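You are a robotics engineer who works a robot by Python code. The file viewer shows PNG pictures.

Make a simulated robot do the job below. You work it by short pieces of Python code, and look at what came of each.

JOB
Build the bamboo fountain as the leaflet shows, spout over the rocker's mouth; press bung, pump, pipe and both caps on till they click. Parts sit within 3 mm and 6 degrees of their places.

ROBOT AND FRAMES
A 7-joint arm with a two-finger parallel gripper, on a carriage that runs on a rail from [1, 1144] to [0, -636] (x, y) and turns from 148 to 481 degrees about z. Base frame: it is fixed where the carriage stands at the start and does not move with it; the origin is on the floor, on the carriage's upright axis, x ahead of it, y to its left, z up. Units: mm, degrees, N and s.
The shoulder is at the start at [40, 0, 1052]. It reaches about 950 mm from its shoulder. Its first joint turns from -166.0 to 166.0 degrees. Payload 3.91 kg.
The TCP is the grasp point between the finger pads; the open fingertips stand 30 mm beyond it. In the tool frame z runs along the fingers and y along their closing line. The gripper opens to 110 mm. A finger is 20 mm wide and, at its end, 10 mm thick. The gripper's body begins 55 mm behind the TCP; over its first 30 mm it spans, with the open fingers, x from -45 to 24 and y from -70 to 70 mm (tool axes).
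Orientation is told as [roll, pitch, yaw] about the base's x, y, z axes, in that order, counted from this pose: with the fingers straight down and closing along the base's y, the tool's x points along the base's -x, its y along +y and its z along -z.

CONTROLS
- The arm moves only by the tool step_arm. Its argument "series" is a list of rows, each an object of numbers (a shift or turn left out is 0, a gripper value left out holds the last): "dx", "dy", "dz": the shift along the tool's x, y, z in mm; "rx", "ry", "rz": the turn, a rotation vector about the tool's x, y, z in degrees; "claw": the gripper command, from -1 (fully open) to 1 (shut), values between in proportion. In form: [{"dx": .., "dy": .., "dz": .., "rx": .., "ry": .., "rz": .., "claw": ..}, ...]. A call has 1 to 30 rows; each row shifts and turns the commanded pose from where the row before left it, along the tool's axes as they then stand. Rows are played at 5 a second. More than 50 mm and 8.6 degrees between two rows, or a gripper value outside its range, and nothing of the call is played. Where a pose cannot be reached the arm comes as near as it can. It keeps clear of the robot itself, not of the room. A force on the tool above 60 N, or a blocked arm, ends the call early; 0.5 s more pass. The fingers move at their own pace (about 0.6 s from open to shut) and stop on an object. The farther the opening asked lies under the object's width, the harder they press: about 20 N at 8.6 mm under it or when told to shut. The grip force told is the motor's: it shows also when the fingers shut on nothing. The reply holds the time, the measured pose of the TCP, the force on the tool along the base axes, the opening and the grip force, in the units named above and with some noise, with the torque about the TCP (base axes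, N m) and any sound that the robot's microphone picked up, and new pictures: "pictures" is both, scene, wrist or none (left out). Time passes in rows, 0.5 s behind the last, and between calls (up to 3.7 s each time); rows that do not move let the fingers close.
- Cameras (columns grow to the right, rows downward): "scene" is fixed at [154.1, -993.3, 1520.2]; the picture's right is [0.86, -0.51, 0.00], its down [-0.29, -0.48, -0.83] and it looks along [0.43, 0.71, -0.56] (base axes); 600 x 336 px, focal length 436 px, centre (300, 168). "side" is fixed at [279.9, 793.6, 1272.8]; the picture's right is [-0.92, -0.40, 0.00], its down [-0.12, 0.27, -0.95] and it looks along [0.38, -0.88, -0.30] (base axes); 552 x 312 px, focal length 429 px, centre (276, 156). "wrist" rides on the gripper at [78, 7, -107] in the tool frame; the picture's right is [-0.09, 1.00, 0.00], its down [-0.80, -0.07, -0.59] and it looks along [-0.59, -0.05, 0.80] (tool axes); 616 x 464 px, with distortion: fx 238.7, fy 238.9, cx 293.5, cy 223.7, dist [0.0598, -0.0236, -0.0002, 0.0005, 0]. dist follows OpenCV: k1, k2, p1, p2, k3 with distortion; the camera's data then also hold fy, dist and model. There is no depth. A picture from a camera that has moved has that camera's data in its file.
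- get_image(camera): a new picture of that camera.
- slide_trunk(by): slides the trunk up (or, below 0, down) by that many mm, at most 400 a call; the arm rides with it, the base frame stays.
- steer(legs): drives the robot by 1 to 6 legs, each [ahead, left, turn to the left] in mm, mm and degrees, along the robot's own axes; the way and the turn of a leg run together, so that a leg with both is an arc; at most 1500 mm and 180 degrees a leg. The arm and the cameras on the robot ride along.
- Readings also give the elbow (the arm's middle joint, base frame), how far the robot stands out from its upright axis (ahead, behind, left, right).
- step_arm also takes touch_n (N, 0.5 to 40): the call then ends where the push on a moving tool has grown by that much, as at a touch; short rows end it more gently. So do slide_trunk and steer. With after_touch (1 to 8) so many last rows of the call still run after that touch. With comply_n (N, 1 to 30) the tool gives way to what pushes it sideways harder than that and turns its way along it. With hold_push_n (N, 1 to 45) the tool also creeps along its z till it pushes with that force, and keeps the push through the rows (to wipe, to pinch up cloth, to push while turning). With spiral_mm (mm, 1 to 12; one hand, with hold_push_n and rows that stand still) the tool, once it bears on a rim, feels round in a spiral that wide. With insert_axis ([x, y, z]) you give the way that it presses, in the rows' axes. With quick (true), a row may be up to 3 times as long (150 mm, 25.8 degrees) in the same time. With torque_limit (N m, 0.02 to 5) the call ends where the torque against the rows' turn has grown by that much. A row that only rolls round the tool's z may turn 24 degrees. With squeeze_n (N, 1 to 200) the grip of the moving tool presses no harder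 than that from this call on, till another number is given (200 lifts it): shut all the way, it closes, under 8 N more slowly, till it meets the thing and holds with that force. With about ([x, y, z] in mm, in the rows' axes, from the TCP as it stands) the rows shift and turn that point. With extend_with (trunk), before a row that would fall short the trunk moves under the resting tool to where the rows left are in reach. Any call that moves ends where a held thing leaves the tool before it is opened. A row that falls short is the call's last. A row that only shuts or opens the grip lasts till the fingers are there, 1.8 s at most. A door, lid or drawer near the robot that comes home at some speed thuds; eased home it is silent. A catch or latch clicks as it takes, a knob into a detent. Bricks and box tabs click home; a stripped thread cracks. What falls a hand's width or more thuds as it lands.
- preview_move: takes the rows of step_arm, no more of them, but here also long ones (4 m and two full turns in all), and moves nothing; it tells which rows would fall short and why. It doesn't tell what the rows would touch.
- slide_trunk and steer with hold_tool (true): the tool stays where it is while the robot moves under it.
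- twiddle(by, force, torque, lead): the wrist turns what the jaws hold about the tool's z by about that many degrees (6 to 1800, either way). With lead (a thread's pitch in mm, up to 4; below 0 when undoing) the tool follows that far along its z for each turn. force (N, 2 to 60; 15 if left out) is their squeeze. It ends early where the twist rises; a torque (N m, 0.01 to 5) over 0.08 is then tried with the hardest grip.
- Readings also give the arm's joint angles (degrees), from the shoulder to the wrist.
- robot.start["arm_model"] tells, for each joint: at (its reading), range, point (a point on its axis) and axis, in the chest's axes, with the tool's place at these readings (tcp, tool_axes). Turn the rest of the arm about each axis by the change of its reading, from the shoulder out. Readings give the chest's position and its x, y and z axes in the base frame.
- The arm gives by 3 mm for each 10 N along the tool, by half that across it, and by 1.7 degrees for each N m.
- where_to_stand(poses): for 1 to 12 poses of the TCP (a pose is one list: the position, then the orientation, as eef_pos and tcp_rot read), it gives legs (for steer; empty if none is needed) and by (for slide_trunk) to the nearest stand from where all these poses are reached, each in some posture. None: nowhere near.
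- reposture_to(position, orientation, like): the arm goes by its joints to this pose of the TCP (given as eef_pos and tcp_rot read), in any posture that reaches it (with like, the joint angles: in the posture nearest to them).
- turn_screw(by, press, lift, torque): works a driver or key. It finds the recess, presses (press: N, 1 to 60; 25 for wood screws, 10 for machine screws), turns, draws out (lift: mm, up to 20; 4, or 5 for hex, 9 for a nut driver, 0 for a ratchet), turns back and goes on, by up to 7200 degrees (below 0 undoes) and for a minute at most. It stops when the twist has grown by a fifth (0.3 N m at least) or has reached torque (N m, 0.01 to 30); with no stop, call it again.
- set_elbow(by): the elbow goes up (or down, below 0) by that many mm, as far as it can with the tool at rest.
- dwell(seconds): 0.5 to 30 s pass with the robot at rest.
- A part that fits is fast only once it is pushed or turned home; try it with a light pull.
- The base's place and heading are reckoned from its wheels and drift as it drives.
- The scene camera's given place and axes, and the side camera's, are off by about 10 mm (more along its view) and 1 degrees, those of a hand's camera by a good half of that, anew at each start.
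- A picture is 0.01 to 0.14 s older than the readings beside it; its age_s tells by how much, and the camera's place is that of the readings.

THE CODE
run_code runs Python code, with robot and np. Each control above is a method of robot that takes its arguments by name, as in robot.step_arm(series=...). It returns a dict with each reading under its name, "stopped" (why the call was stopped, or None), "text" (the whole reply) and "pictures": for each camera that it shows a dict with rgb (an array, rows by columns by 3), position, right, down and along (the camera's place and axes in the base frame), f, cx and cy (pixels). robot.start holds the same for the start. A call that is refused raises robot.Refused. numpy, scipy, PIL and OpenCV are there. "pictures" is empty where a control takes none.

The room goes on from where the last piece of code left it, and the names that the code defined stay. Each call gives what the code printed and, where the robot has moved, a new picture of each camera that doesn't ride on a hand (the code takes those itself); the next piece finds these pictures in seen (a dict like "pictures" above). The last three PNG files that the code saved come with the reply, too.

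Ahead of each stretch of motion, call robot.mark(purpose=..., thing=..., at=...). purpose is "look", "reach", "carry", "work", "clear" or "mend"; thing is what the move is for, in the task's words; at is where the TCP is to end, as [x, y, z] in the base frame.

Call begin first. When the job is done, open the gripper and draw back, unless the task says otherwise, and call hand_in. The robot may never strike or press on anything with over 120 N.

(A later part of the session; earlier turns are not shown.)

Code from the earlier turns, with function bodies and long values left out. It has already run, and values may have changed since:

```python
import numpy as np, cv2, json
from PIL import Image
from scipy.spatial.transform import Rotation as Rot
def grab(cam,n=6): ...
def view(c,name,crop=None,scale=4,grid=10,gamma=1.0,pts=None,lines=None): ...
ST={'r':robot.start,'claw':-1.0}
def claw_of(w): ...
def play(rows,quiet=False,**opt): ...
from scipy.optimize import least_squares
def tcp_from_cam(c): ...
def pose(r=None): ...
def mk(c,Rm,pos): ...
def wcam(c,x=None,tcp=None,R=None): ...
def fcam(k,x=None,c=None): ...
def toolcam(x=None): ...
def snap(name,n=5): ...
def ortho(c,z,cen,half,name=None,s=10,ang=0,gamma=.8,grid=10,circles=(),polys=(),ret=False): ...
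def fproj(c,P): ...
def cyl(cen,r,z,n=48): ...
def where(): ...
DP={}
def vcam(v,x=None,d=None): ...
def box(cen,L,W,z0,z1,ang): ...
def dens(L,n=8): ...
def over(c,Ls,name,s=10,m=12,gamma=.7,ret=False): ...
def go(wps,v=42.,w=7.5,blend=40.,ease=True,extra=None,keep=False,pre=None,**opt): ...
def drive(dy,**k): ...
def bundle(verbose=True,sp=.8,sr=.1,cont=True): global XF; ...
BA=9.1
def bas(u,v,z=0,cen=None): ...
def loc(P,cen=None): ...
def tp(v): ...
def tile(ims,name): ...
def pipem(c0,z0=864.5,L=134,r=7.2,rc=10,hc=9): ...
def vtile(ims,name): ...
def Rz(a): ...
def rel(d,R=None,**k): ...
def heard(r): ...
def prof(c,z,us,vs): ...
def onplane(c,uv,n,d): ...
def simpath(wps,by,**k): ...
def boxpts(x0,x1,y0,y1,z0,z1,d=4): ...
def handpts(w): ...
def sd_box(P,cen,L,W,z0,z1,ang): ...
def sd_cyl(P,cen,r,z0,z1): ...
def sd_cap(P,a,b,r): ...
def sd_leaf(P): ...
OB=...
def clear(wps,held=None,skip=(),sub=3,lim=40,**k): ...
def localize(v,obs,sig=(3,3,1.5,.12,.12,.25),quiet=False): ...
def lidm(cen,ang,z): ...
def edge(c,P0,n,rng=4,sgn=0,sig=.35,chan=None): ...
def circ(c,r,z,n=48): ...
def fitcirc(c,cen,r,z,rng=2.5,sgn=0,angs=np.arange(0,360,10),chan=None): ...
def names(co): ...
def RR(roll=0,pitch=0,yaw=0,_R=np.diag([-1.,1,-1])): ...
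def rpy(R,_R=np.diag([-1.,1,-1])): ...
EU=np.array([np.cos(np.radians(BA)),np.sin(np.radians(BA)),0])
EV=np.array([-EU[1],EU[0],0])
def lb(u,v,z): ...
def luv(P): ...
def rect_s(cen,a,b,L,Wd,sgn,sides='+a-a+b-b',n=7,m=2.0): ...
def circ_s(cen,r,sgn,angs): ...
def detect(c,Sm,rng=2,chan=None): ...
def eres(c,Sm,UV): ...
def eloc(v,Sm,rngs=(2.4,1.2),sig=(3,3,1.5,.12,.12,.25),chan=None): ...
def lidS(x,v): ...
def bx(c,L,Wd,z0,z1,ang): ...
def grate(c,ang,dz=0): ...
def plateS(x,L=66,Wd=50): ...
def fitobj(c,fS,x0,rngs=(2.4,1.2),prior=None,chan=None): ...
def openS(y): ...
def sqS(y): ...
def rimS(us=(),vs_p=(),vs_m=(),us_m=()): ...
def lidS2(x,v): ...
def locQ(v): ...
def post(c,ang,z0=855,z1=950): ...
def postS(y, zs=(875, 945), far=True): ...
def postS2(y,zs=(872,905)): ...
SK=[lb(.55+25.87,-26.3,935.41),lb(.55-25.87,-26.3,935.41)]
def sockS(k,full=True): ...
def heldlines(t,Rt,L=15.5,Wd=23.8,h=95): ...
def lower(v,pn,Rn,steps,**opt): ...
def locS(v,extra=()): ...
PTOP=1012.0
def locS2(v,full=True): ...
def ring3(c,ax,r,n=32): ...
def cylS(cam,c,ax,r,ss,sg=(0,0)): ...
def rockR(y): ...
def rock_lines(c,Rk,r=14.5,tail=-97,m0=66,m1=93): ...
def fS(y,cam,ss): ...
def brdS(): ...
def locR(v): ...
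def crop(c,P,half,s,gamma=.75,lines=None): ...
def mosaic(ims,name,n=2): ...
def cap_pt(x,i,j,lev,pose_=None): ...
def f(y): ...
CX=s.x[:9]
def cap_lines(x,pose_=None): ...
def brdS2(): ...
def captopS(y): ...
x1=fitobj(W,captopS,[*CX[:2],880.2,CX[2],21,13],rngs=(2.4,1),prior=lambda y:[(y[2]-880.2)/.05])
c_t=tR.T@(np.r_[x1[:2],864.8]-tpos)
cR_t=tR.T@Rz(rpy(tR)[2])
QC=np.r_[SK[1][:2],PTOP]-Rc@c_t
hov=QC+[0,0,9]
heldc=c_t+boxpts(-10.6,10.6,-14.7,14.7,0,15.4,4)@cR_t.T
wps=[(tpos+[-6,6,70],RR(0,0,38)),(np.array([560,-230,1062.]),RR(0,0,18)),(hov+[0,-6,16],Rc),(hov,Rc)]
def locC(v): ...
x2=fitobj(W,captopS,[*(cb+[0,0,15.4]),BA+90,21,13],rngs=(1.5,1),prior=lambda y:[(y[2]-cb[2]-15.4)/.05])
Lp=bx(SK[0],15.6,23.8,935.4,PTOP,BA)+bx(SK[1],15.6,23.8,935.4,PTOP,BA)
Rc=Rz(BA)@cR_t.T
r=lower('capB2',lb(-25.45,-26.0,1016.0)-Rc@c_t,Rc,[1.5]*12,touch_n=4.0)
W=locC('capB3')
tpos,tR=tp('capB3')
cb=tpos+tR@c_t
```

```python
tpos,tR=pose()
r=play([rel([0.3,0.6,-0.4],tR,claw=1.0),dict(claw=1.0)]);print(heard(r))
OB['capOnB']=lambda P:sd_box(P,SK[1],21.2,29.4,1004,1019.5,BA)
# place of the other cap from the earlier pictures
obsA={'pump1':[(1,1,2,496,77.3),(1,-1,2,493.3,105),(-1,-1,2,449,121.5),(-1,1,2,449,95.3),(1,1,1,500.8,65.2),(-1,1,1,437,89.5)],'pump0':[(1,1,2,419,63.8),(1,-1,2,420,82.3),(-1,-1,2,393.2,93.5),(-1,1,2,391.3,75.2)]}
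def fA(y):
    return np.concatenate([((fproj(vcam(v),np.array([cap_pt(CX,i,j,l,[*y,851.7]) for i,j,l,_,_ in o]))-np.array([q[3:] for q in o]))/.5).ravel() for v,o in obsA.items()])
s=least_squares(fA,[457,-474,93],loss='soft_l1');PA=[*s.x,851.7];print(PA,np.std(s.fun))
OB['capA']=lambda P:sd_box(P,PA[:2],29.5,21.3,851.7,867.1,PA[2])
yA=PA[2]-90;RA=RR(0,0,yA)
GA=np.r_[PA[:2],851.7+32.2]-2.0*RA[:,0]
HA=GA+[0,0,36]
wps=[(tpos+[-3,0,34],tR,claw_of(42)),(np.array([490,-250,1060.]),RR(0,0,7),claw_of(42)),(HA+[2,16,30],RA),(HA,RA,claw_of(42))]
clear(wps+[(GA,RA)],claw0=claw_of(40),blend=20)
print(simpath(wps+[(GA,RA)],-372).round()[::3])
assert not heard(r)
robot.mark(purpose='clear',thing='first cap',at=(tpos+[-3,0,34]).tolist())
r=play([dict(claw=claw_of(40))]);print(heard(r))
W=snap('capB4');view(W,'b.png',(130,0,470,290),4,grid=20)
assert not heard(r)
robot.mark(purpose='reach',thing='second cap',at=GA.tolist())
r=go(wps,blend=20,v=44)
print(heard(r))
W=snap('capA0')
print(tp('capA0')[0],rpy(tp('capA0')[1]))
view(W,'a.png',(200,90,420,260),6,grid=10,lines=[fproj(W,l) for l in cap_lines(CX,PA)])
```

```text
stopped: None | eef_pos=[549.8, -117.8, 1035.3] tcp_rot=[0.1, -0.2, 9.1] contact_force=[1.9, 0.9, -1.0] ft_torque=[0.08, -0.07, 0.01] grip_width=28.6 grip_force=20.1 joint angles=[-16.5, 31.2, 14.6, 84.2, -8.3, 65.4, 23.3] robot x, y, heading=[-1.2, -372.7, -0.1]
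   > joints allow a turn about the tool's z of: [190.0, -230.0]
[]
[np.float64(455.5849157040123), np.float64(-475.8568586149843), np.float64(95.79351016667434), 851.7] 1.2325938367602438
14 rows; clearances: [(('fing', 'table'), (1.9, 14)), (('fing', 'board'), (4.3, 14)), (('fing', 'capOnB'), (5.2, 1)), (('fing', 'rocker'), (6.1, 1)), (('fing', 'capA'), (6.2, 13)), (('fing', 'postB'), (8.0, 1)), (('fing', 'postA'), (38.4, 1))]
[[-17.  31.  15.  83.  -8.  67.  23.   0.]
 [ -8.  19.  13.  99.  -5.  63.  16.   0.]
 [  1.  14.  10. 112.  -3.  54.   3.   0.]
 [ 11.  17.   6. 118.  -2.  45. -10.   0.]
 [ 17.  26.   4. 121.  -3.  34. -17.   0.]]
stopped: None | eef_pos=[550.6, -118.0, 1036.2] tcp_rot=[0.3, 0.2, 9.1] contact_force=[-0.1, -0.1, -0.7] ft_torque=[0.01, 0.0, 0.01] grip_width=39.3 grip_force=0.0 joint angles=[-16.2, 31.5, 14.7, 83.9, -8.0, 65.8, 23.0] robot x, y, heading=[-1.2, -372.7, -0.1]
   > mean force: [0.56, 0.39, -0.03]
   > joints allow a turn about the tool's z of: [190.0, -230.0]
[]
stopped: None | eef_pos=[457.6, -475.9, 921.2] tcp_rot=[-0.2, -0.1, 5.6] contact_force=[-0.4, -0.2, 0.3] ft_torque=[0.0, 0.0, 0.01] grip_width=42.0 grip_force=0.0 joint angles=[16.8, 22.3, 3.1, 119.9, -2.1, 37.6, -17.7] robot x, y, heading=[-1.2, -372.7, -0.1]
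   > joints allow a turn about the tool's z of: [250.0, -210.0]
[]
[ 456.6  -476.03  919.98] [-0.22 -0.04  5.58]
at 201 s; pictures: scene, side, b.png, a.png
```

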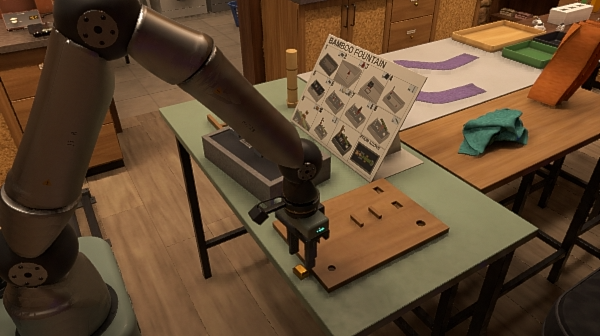

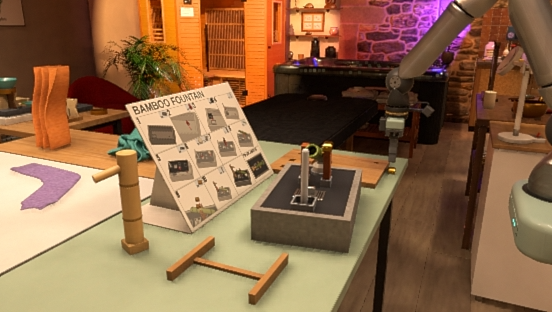

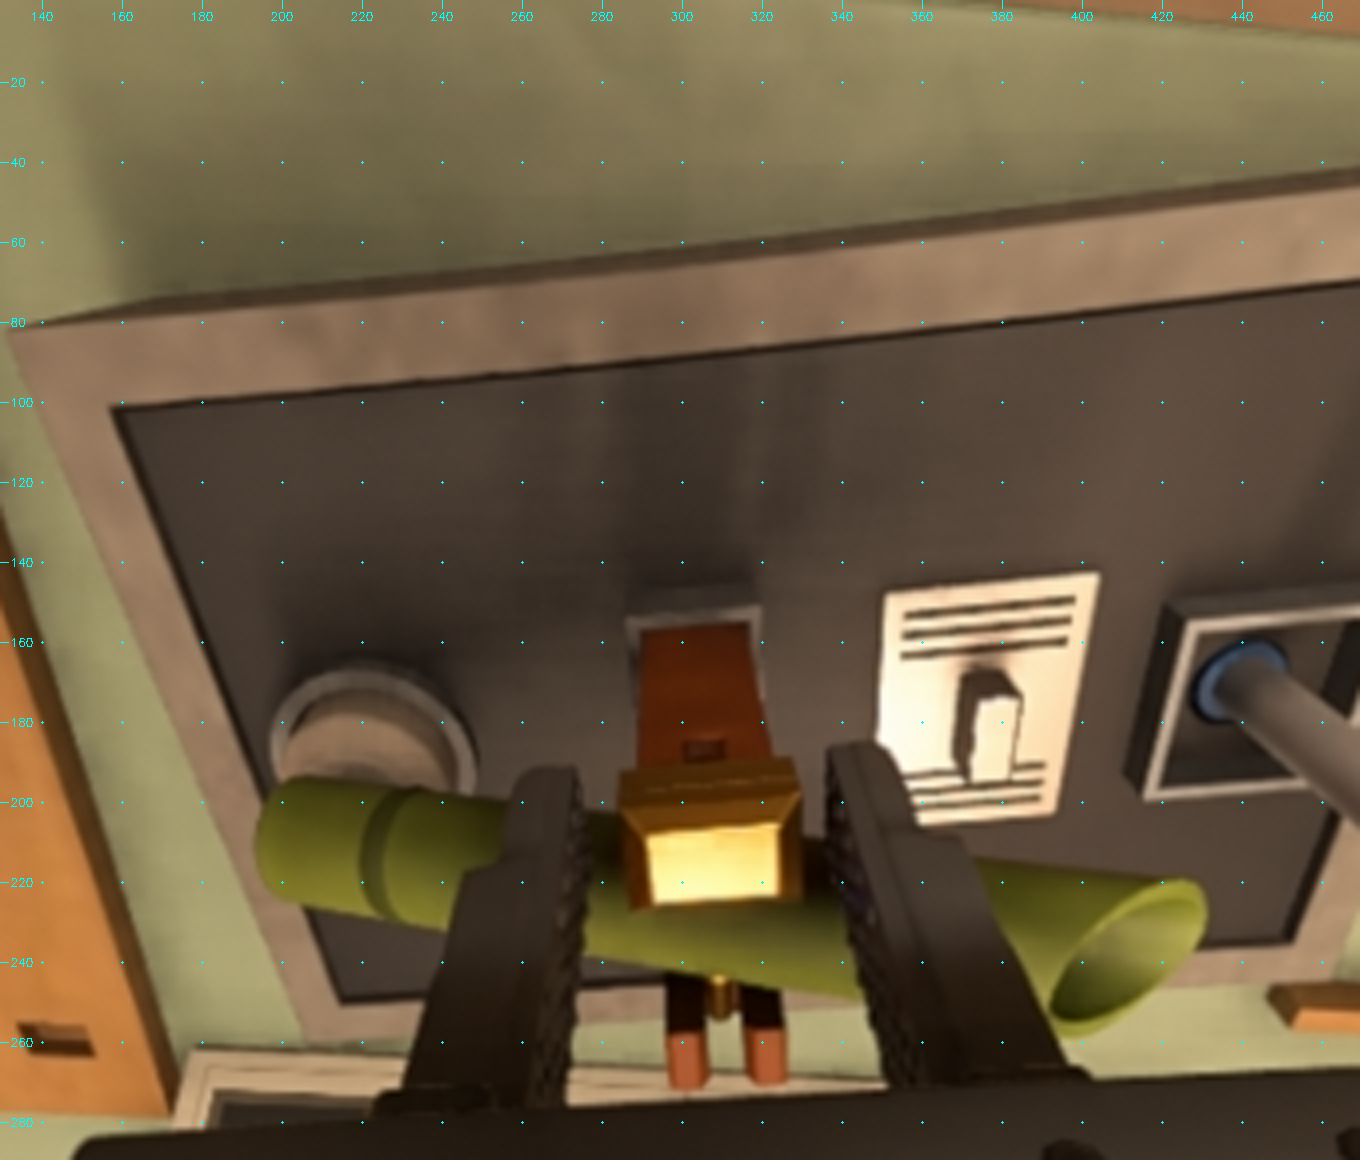

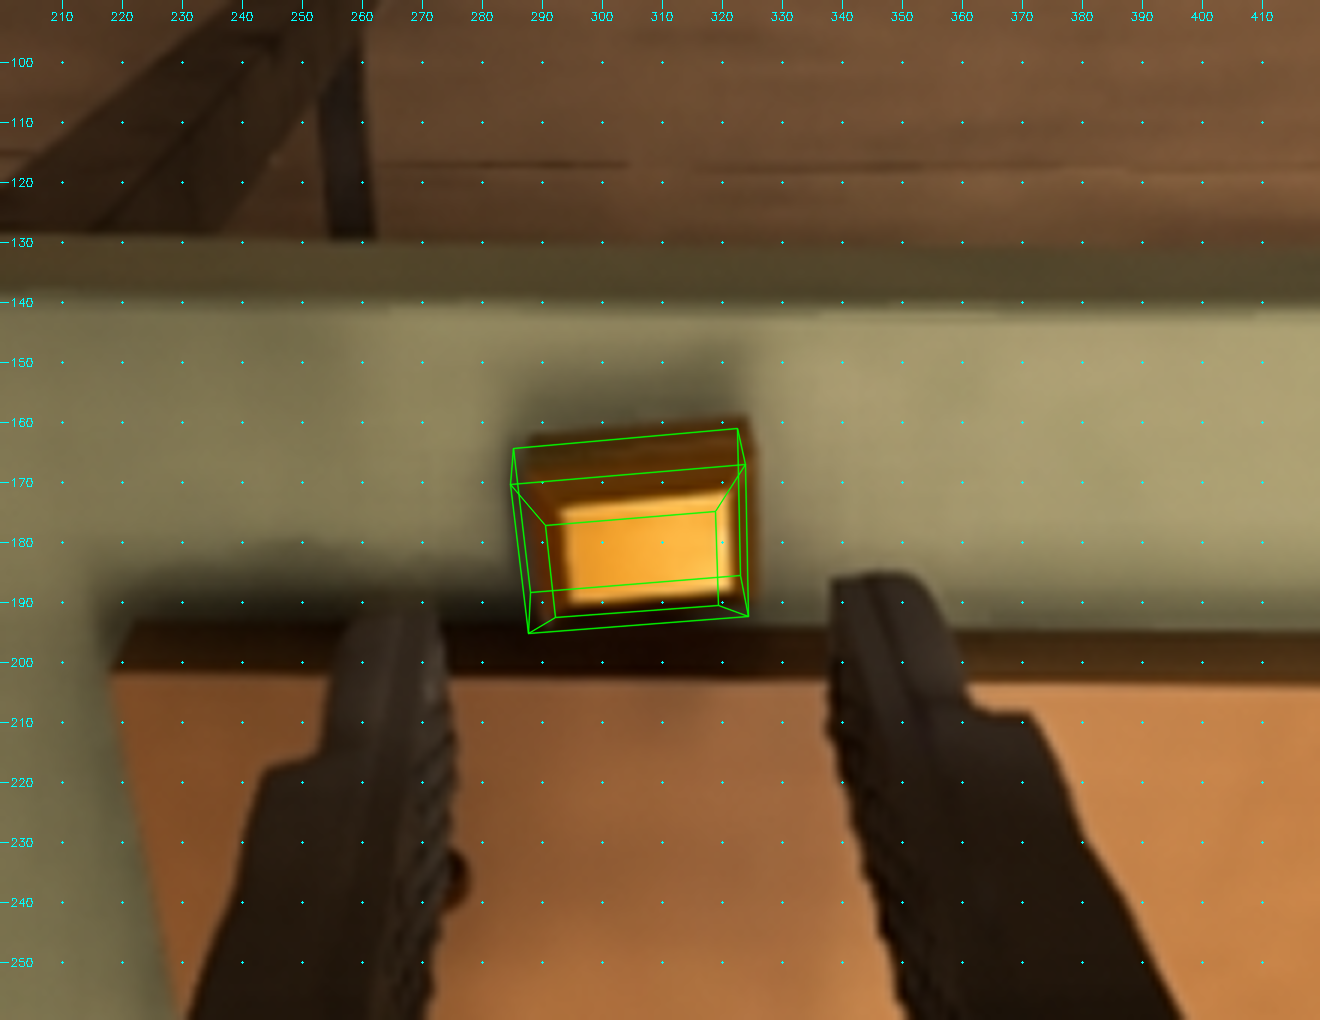

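```python
def brdS3():
    Sm=[(np.array([475.25,y_,864.8]),np.array([-1.,0,0]),-1) for y_ in np.r_[-540:-512:7,-440:-320:10]]
    Sm+=[(np.array([x_,-546.65,864.8]),np.array([0,-1.,0]),-1) for x_ in np.arange(480,530,8)]
    Sm+=[(np.array([x_,-316.7,864.8]),np.array([0,1.,0]),-1) for x_ in np.arange(480,570,10)]
    return Sm
def locB3(v):
    Sm=brdS3();n1=sum(1 for s in Sm if s[1][0]<0)
    for rng in (3.5,1.5):
        UV=np.vstack([detect(vcam(v),Sm[:n1],rng),detect(vcam(v),Sm[n1:],rng,(1,-.9,0))])
        s=least_squares(lambda d:np.r_[eres(vcam(v,None,d),Sm,UV)/.3,d/np.array((3,3,1.5,.12,.12,.25))],DP.get(v,np.zeros(6)),loss='soft_l1');DP[v]=s.x
    print(v,s.x,np.sqrt(np.diag(np.linalg.inv(s.jac.T@s.jac))),np.isfinite(UV[:,0]).sum(),np.std(s.fun))
    return vcam(v)
W=locB3('capA0')
xa=fitobj(W,captopS,[454.5,-474.5,867.1,96,21,13],rngs=(2.4,1),prior=lambda y:[(y[2]-867.1)/.05])
print(tp('capA0')[0])
yA=xa[3]-90;RA=RR(0,0,yA)
GA=np.r_[xa[:2],851.7+32.2]-2.0*RA[:,0];print(GA)
ST['cmd']=tp('capA0')
r=go([(GA,RA,claw_of(40))],keep=True,v=18,extra=[dict(claw=1.0)])
print(heard(r))
W=snap('capA1');W=locB3('capA1');tpos,tR=tp('capA1');print(tpos,rpy(tR))
x1=fitobj(W,captopS,xa,rngs=(2.4,1),prior=lambda y:[(y[2]-867.1)/.05])
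c_t=tR.T@(np.r_[x1[:2],851.7]-tpos);print(c_t)
view(W,'a.png',(250,150,370,250),11,grid=10,gamma=.6,lines=[fproj(W,l) for l in cap_lines(CX,[*x1[:2],x1[3],851.7])])
```

```text
capA0 [ 1.13 -0.5   0.84  0.03 -0.05 -0.  ] [0.19 0.3  0.26 0.11 0.12 0.09] 32 0.7239851985660571
fit [ 454.87 -474.55  867.1    96.26   20.48   13.34] sd [0.07 0.06 0.05 0.57 0.13 0.14] rms 0.07 n 28
[ 457.73 -476.52  920.82]
[ 456.86 -474.33  883.9 ]
stopped: None | eef_pos=[457.4, -474.0, 884.7] tcp_rot=[-0.2, -0.1, 6.4] contact_force=[-0.6, 0.5, 0.2] ft_torque=[0.01, 0.04, 0.01] grip_width=28.3 grip_force=19.8 joint angles=[16.3, 26.5, 3.0, 121.1, -2.8, 32.3, -17.7] robot x, y, heading=[-1.2, -372.7, -0.1]
   > joints allow a turn about the tool's z of: [250.0, -210.0]
[]
capA1 [ 0.23 -0.59 -1.28  0.02  0.09 -0.22] [0.19 0.28 0.24 0.11 0.13 0.1 ] 31 0.6205026931011485
[ 456.77 -474.29  883.87] [-0.2   0.07  6.27]
fit [ 454.5  -474.39  867.1    95.94   20.38   13.32] sd [0.07 0.05 0.05 0.5  0.1  0.13] rms 0.08 n 28
[ 2.22  0.26 32.18]
at 203 s; pictures: scene, side, a.png
```

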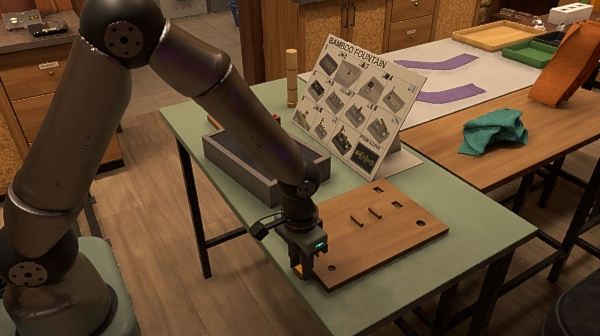

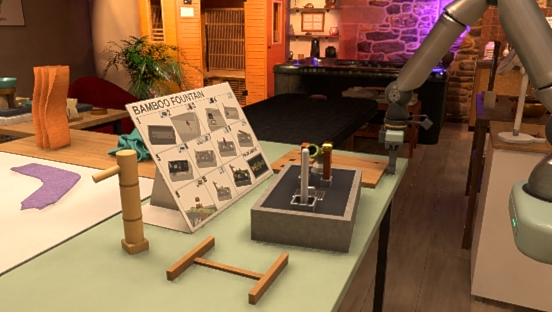

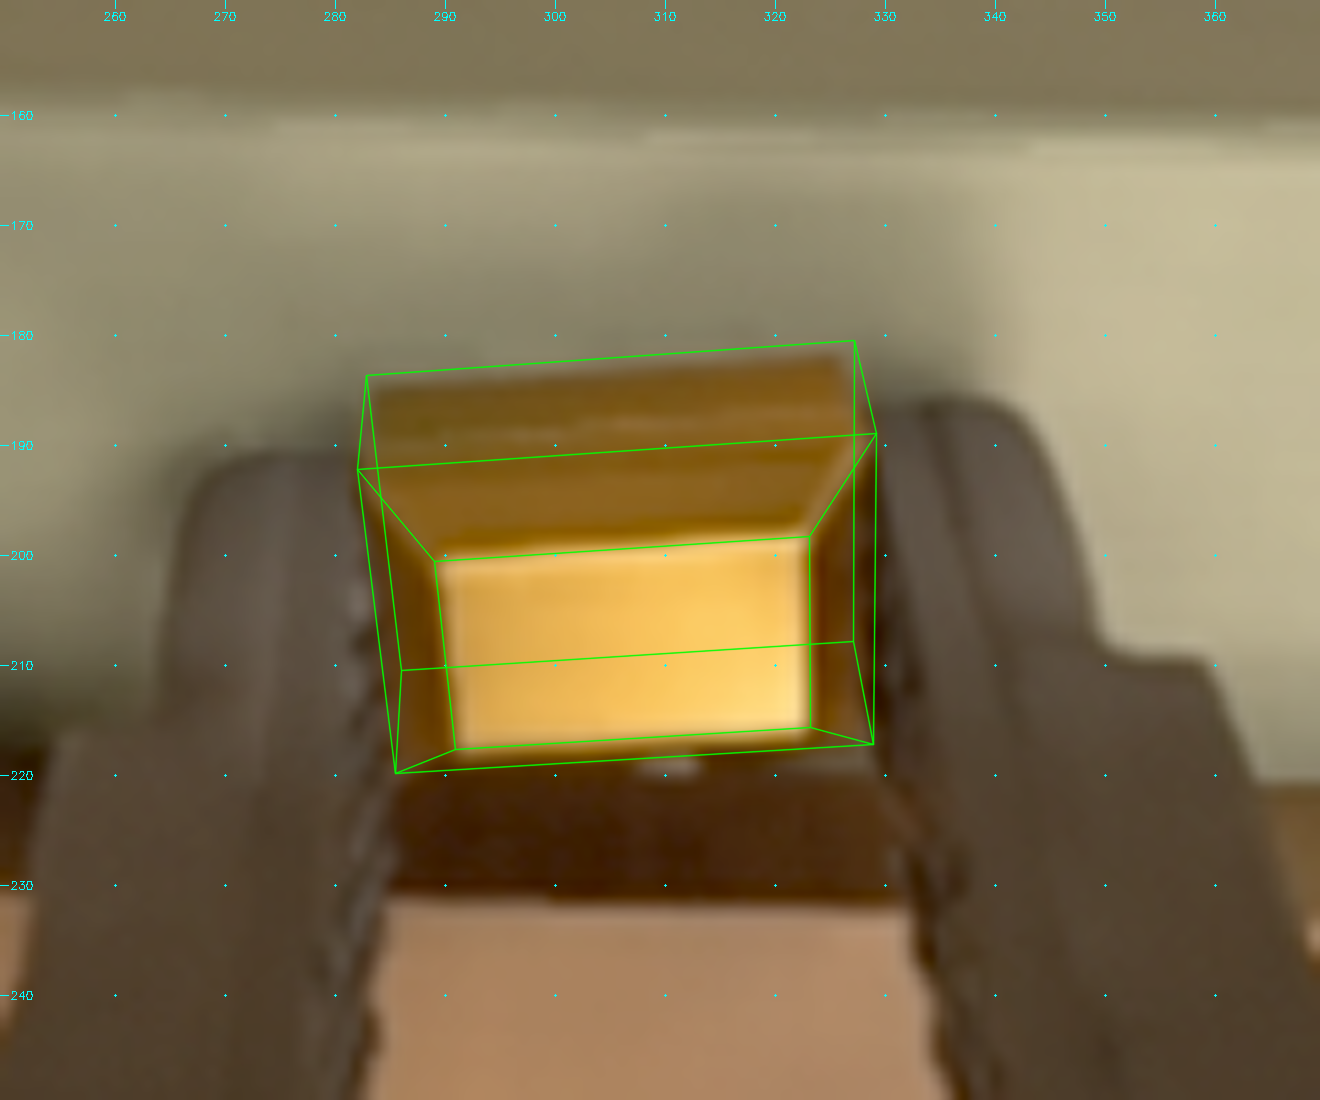

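```python
c_t=np.array([1.85,0.1,32.1]);cR_t=tR.T@Rz(rpy(tR)[2])
Rc=Rz(BA)@cR_t.T
QC=lb(26.3,-25.6,PTOP)-Rc@c_t
hov=QC+[0,0,10]
OB.pop('capA')
heldc=c_t+boxpts(-10.6,10.6,-14.7,14.7,0,15.4,4)@cR_t.T
wps=[(tpos+[0,8,75],RR(0,0,6.5)),(np.array([585,-215,1062.]),RR(0,0,8.5)),(hov+[0,-6,15],Rc),(hov,Rc)]
clear(wps,held=heldc,skip=('table',),blend=40)
robot.mark(purpose='carry',thing='second cap',at=QC.tolist())
r=go(wps,v=44,blend=40)
print(heard(r))
W=snap('capA2'); view(W,'w.png',(130,0,470,290),4,grid=20)
print(tp('capA2')[0],rpy(tp('capA2')[1]))
def locC2(v):
    Sm=rimS((),np.r_[-135:-100:8,70:135:8],np.arange(-135,100,12),np.r_[-75:-35:10,35:80:10])
    return eloc(v,Sm)
W=locC2('capA2');tpos,tR=tp('capA2')
cb=tpos+tR@c_t;print('cap',luv(cb),Rot.from_matrix(Rz(-BA)@tR@cR_t).as_euler('xyz',degrees=True))
view(W,'a.png',(265,70,345,235),9,gamma=.6,lines=[fproj(W,l) for l in bx(lb(26.3,-25.6,0),15.6,23.8,935.4,PTOP,BA)])
```

```text
14 rows; clearances: [(('fing', 'board'), (5.7, 1)), (('held', 'board'), (8.1, 1)), (('held', 'postA'), (10.0, 14)), (('held', 'rocker'), (11.8, 14)), (('fing', 'rocker'), (12.1, 14)), (('fing', 'postA'), (12.3, 14)), (('fing', 'capOnB'), (24.6, 12)), (('held', 'capOnB'), (24.8, 12)), (('fing', 'postB'), (32.3, 12)), (('held', 'postB'), (32.5, 12))]
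stopped: None | eef_pos=[607.0, -109.8, 1056.0] tcp_rot=[0.0, 0.3, 8.8] contact_force=[-0.7, -0.7, 0.0] ft_torque=[0.01, 0.0, 0.0] grip_width=28.3 grip_force=20.5 joint angles=[-19.0, 39.3, 10.4, 66.8, -6.8, 74.7, 20.1] robot x, y, heading=[-1.2, -372.7, -0.1]
   > joints allow a turn about the tool's z of: [170.0, -210.0]
[]
[ 607.76 -108.3  1054.37] [-0.02  0.25  8.77]
capA2 offset [-1.12 -0.66 -0.08 -0.    0.    0.04] sd [0.31 0.35 0.27 0.11 0.11 0.07] n 28 rms px 0.07
cap [  26.52  -26.63 1022.2 ] [ 0.18  0.18 -0.29]
at 206 s; pictures: scene, side, w.png, a.png
```

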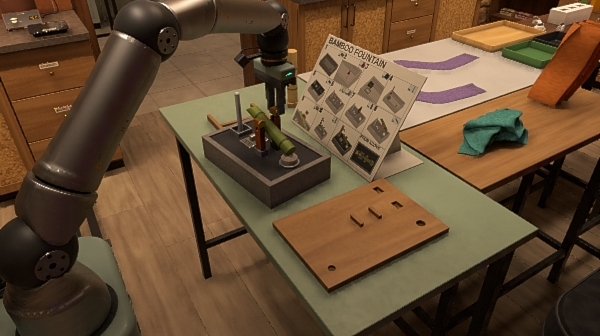

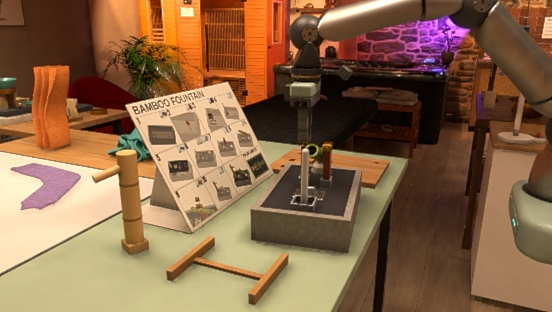

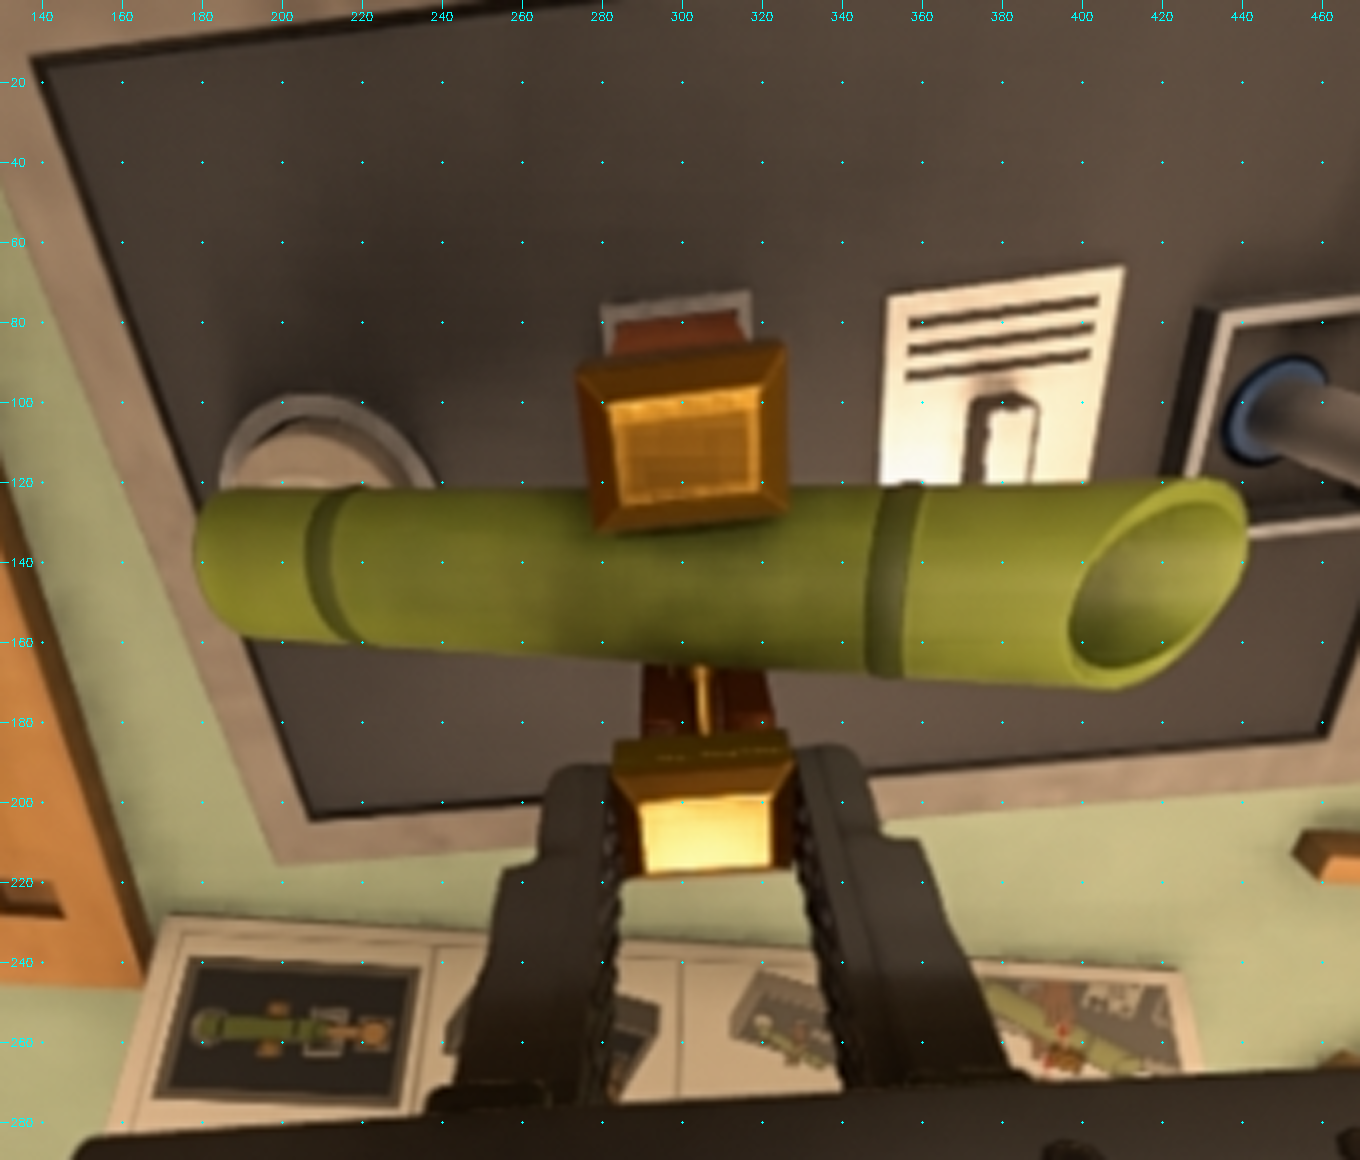

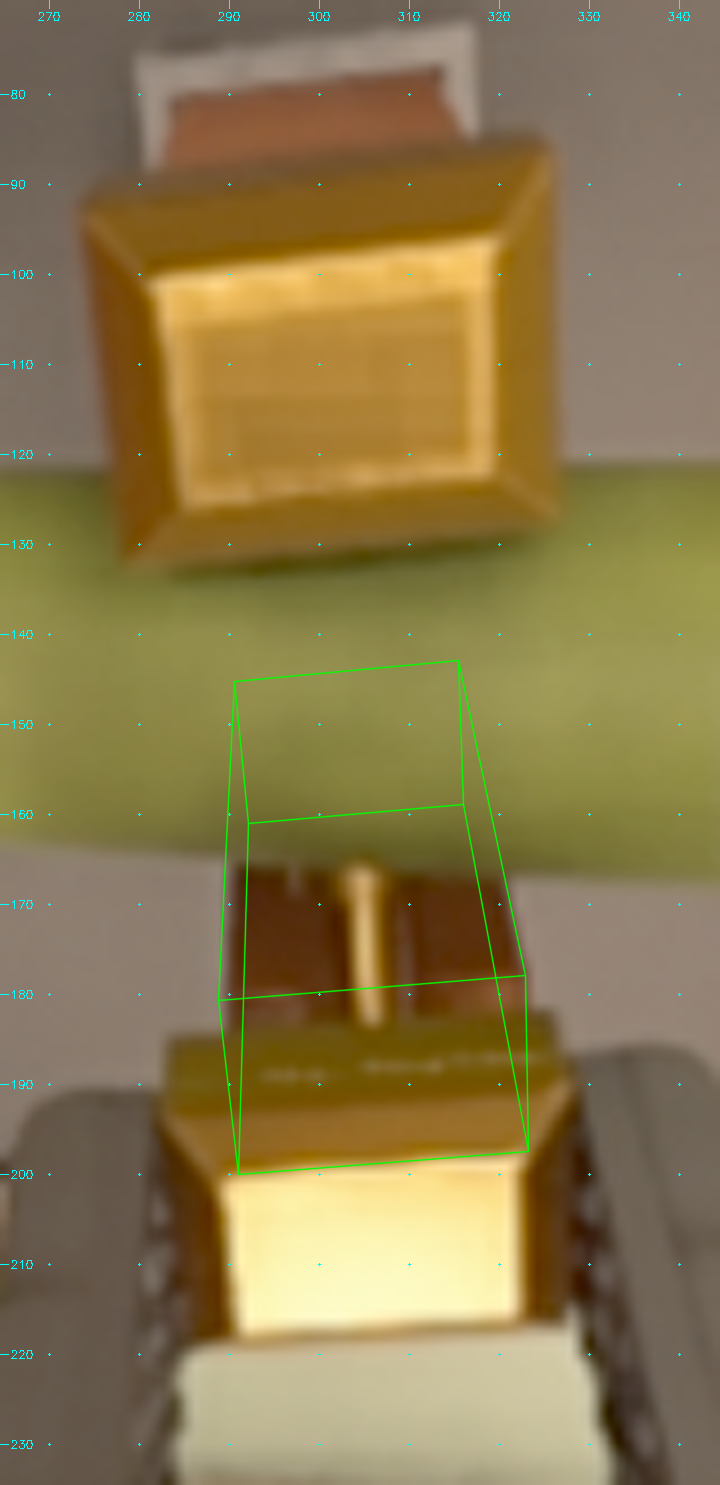

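```python
x2=fitobj(W,captopS,[*(cb+[0,0,15.4]),BA+90,21,13],rngs=(1.5,1),prior=lambda y:[(y[2]-cb[2]-15.4)/.05]);print(luv(x2[:3]))
for s_ in (1,-1):
    P_=np.array([lb(26.3-7.8,-25.3+s_*11.9,z) for z in (1000,1003,1006,1009,1011)]);print(s_,edge(W,P_,s_*EV,1.5,1))
P_=np.array([lb(26.3-7.8,-25.3+t,PTOP) for t in (-10,-8.5,-7,7,8.5,10)]);print(edge(W,P_,EU,1.6,1))
ortho(W,PTOP,lb(26.3,-25.3,0),(20,20),'a.png',s=25,ang=BA,grid=2,gamma=.55,polys=[[(-7.8,-11.9),(7.8,-11.9),(7.8,11.9),(-7.8,11.9)]])
W2=vcam('capB2')
for s_ in (1,-1):
    P_=np.array([lb(-25.32-7.8,-26+s_*11.9,z) for z in (1000,1003,1006,1009,1011)]);print(s_,edge(W2,P_,s_*EV,1.5,1))
ortho(W2,PTOP,lb(26.3,-25.3,0),(20,20),'b.png',s=25,ang=BA,grid=2,gamma=.55,polys=[[(-7.8,-11.9),(7.8,-11.9),(7.8,11.9),(-7.8,11.9)]])
```

```text
fit [ 604.16 -109.42 1037.6    98.61   20.11   13.1 ] sd [0.07 0.05 0.05 0.54 0.11 0.13] rms 0.1 n 28
[  25.98  -26.79 1037.6 ]
1 [-0.3  -0.25 -0.2  -0.25  0.  ]
-1 [-0.1  -0.15 -0.2  -0.2  -0.2 ]
[-1.   -0.75 -0.6  -0.5  -0.3  -0.1 ]
1 [0.05 0.1  0.1  0.25 0.35]
-1 [ 0.   -0.05 -0.1  -0.1  -0.1 ]
at 206 s; pictures: a.png, b.png
```

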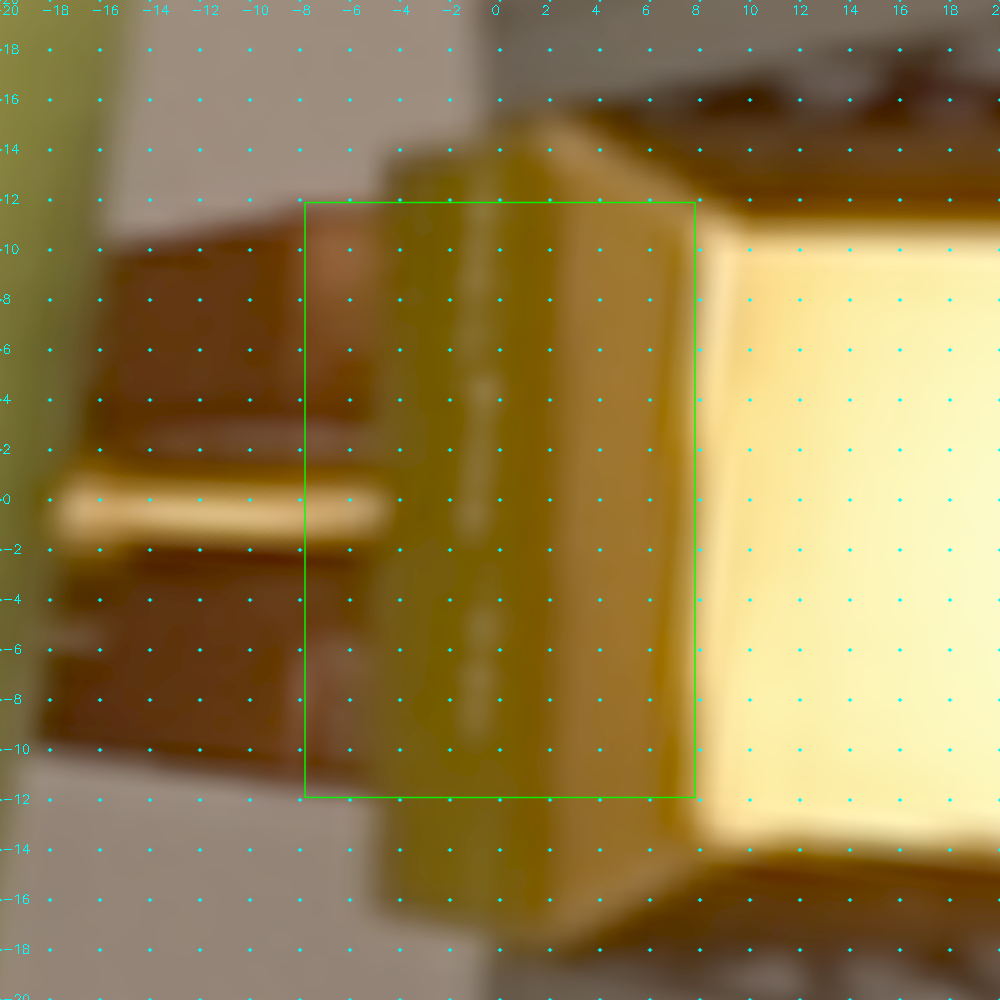

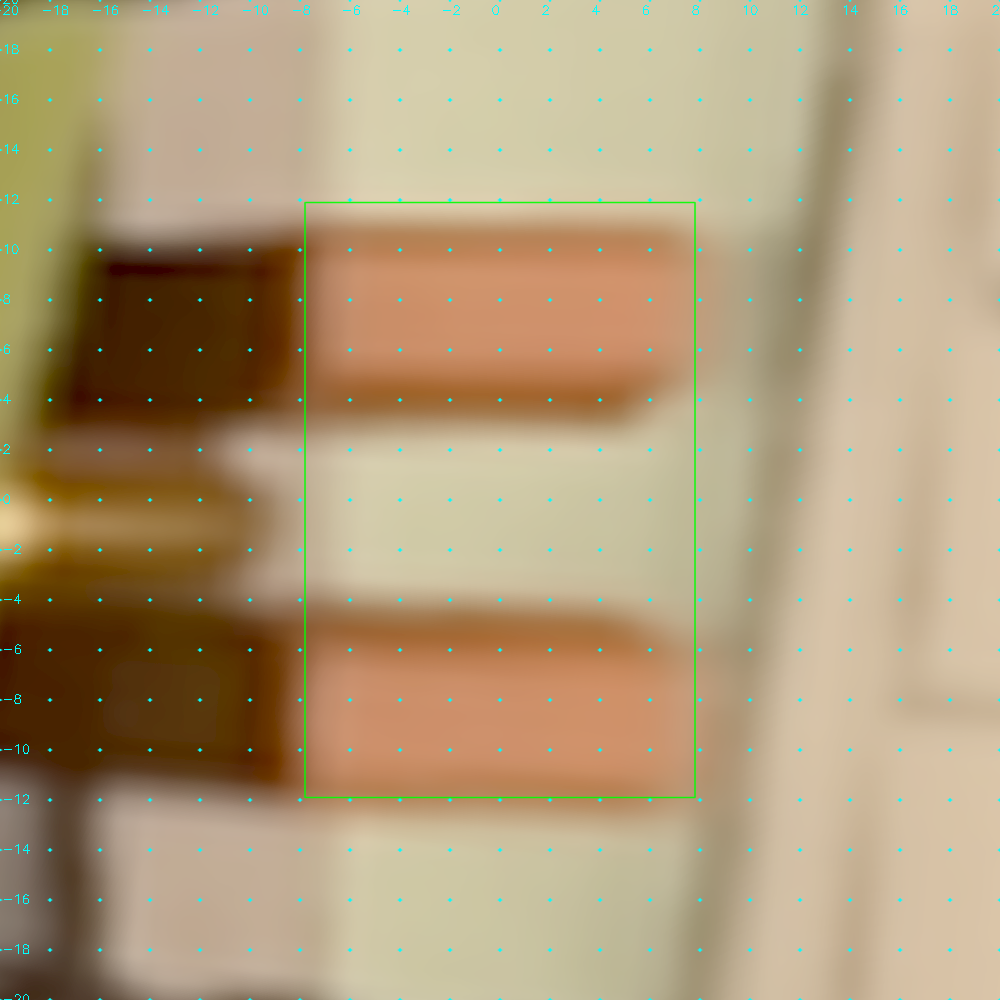

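```python
Rc=Rz(BA-0.2)@cR_t.T
robot.mark(purpose='work',thing='second cap',at=(lb(26.3,-25.25,1004)-Rc@c_t).tolist())
r=lower('capA2',lb(26.3,-25.25,1016.5)-Rc@c_t,Rc,[1.5]*13,touch_n=4.0)
print(heard(r))
W=snap('capA3');W=locC2('capA3');tpos,tR=tp('capA3')
cb=tpos+tR@c_t;print('cap',luv(cb),Rot.from_matrix(Rz(-BA)@tR@cR_t).as_euler('xyz',degrees=True))
view(W,'w.png',(130,0,470,290),4,grid=20)
```

```text
stopped: stopped in row 10: the force on the tool changed by as much as was asked; the commanded pose now lies on the row's line, as far along as the tool got | eef_pos=[605.6, -108.0, 1039.5] tcp_rot=[-0.3, -0.1, 8.9] contact_force=[0.0, -0.8, 0.7] ft_torque=[0.02, 0.01, 0.0] grip_width=28.3 grip_force=20.1 joint angles=[-19.3, 39.6, 10.1, 68.7, -7.1, 72.3, 20.5] robot x, y, heading=[-1.2, -372.7, -0.1]
   > joints allow a turn about the tool's z of: [170.0, -210.0]
   > heard: snap
   > stopped in row 10: the force on the tool changed by as much as was asked; the commanded pose now lies on the row's line, as far along as the tool got
['heard: snap']
capA3 offset [ 0.19 -0.15 -0.13 -0.03 -0.03 -0.02] sd [0.3  0.34 0.26 0.11 0.11 0.07] n 27 rms px 0.07
cap [  25.93  -24.99 1006.71] [-0.2 -0.1 -0.3]
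at 209 s; pictures: scene, side, w.png
```

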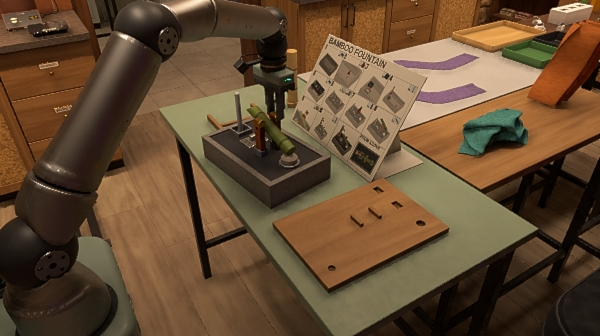

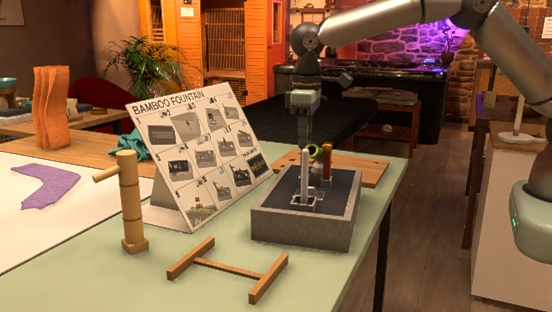

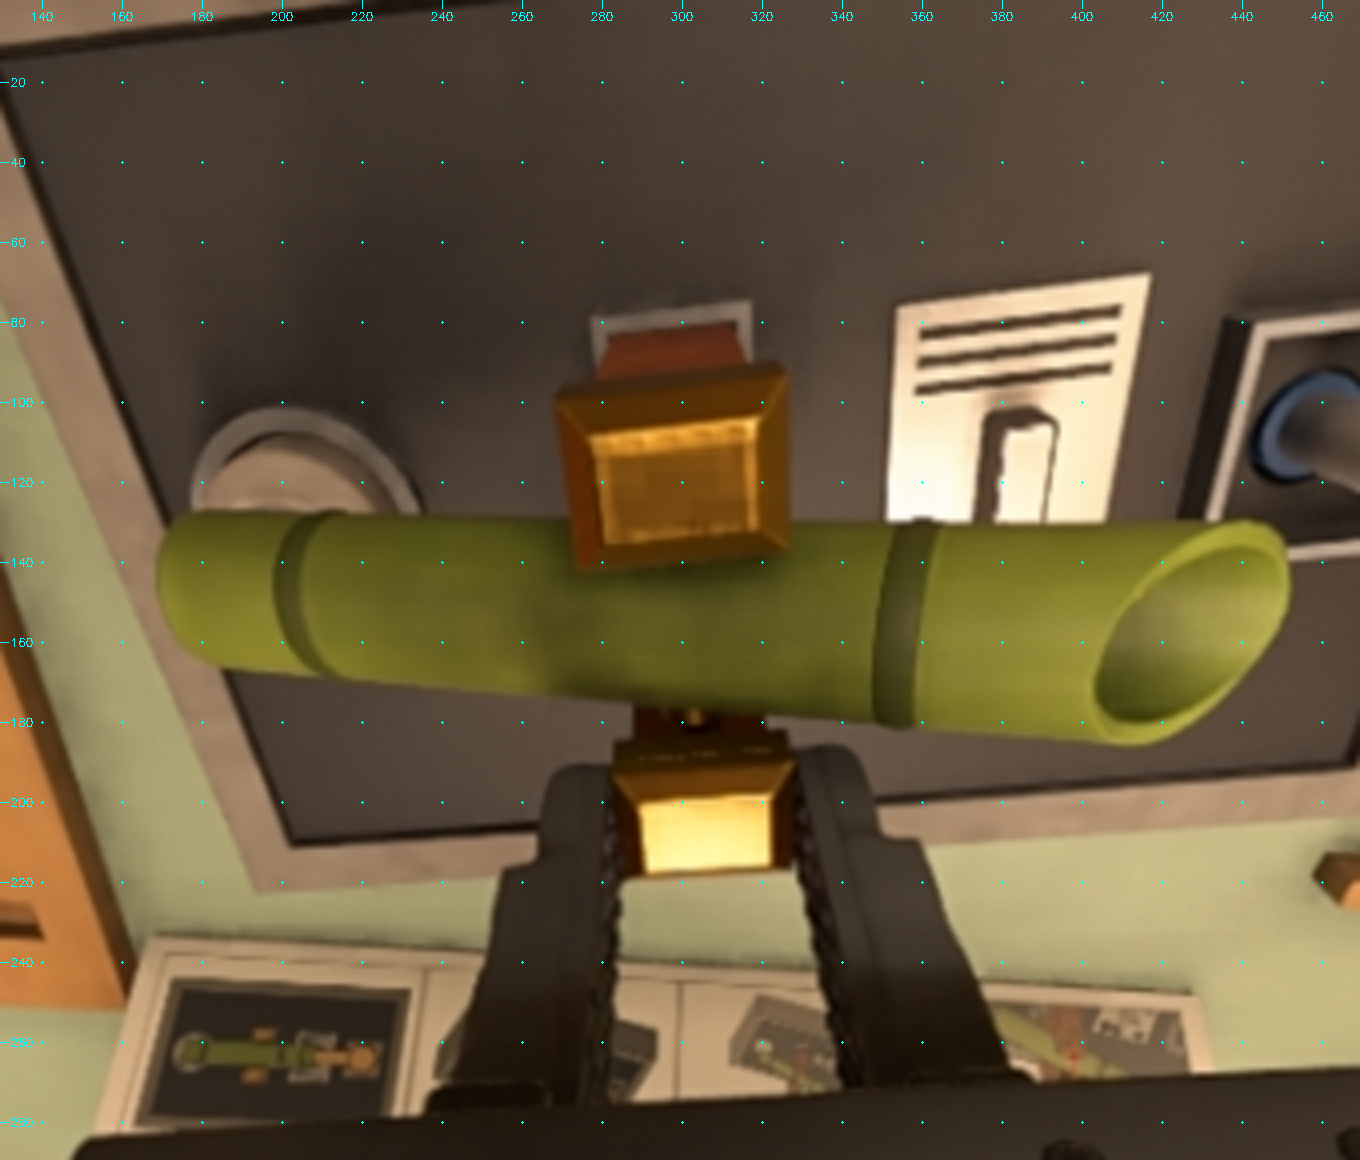

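```python
tpos,tR=tp('capA3')
r=play([rel([0,0,-1.2],tR)]*8,touch_n=9.0)
print(heard(r))
W=snap('capA4');W=locC2('capA4');tpos,tR=tp('capA4')
cb=tpos+tR@c_t;print('cap',luv(cb),Rot.from_matrix(Rz(-BA)@tR@cR_t).as_euler('xyz',degrees=True))
ims=[]
for v in ('capA3','capA4'):
    view(vcam(v),'t.png',(265,160,345,225),9,gamma=.55);ims.append(np.array(Image.open('t.png')))
Image.fromarray(np.hstack(ims)).save('a.png')
D=fcam('D',c=grab('side',12));view(D,'b.png',(290,125,345,190),16,gamma=.7,lines=[fproj(D,l) for l in cap_lines(CX,[*lb(-25.5,-25.8,0)[:2],BA+90,1004])[:3]+cap_lines(CX,[*lb(26.1,-25.3,0)[:2],BA+90,1004])[:3]])
```

```text
stopped: stopped in row 6: the force on the tool changed by as much as was asked; the commanded pose now lies on the row's line, as far along as the tool got | eef_pos=[605.6, -108.2, 1039.5] tcp_rot=[-0.3, -0.1, 8.9] contact_force=[-1.1, 0.1, 1.0] ft_torque=[0.03, 0.02, 0.02] grip_width=28.3 grip_force=20.2 joint angles=[-19.3, 39.6, 10.1, 68.7, -7.1, 72.3, 20.5] robot x, y, heading=[-1.2, -372.7, -0.1]
   > joints allow a turn about the tool's z of: [170.0, -210.0]
   > stopped in row 6: the force on the tool changed by as much as was asked; the commanded pose now lies on the row's line, as far along as the tool got
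[]
capA4 offset [ 0.18 -0.14 -0.12 -0.02 -0.03 -0.02] sd [0.3  0.33 0.26 0.11 0.11 0.07] n 27 rms px 0.06
cap [  25.98  -25.16 1006.72] [-0.18 -0.1  -0.3 ]
at 210 s; pictures: scene, side, t.png, a.png, b.png
```

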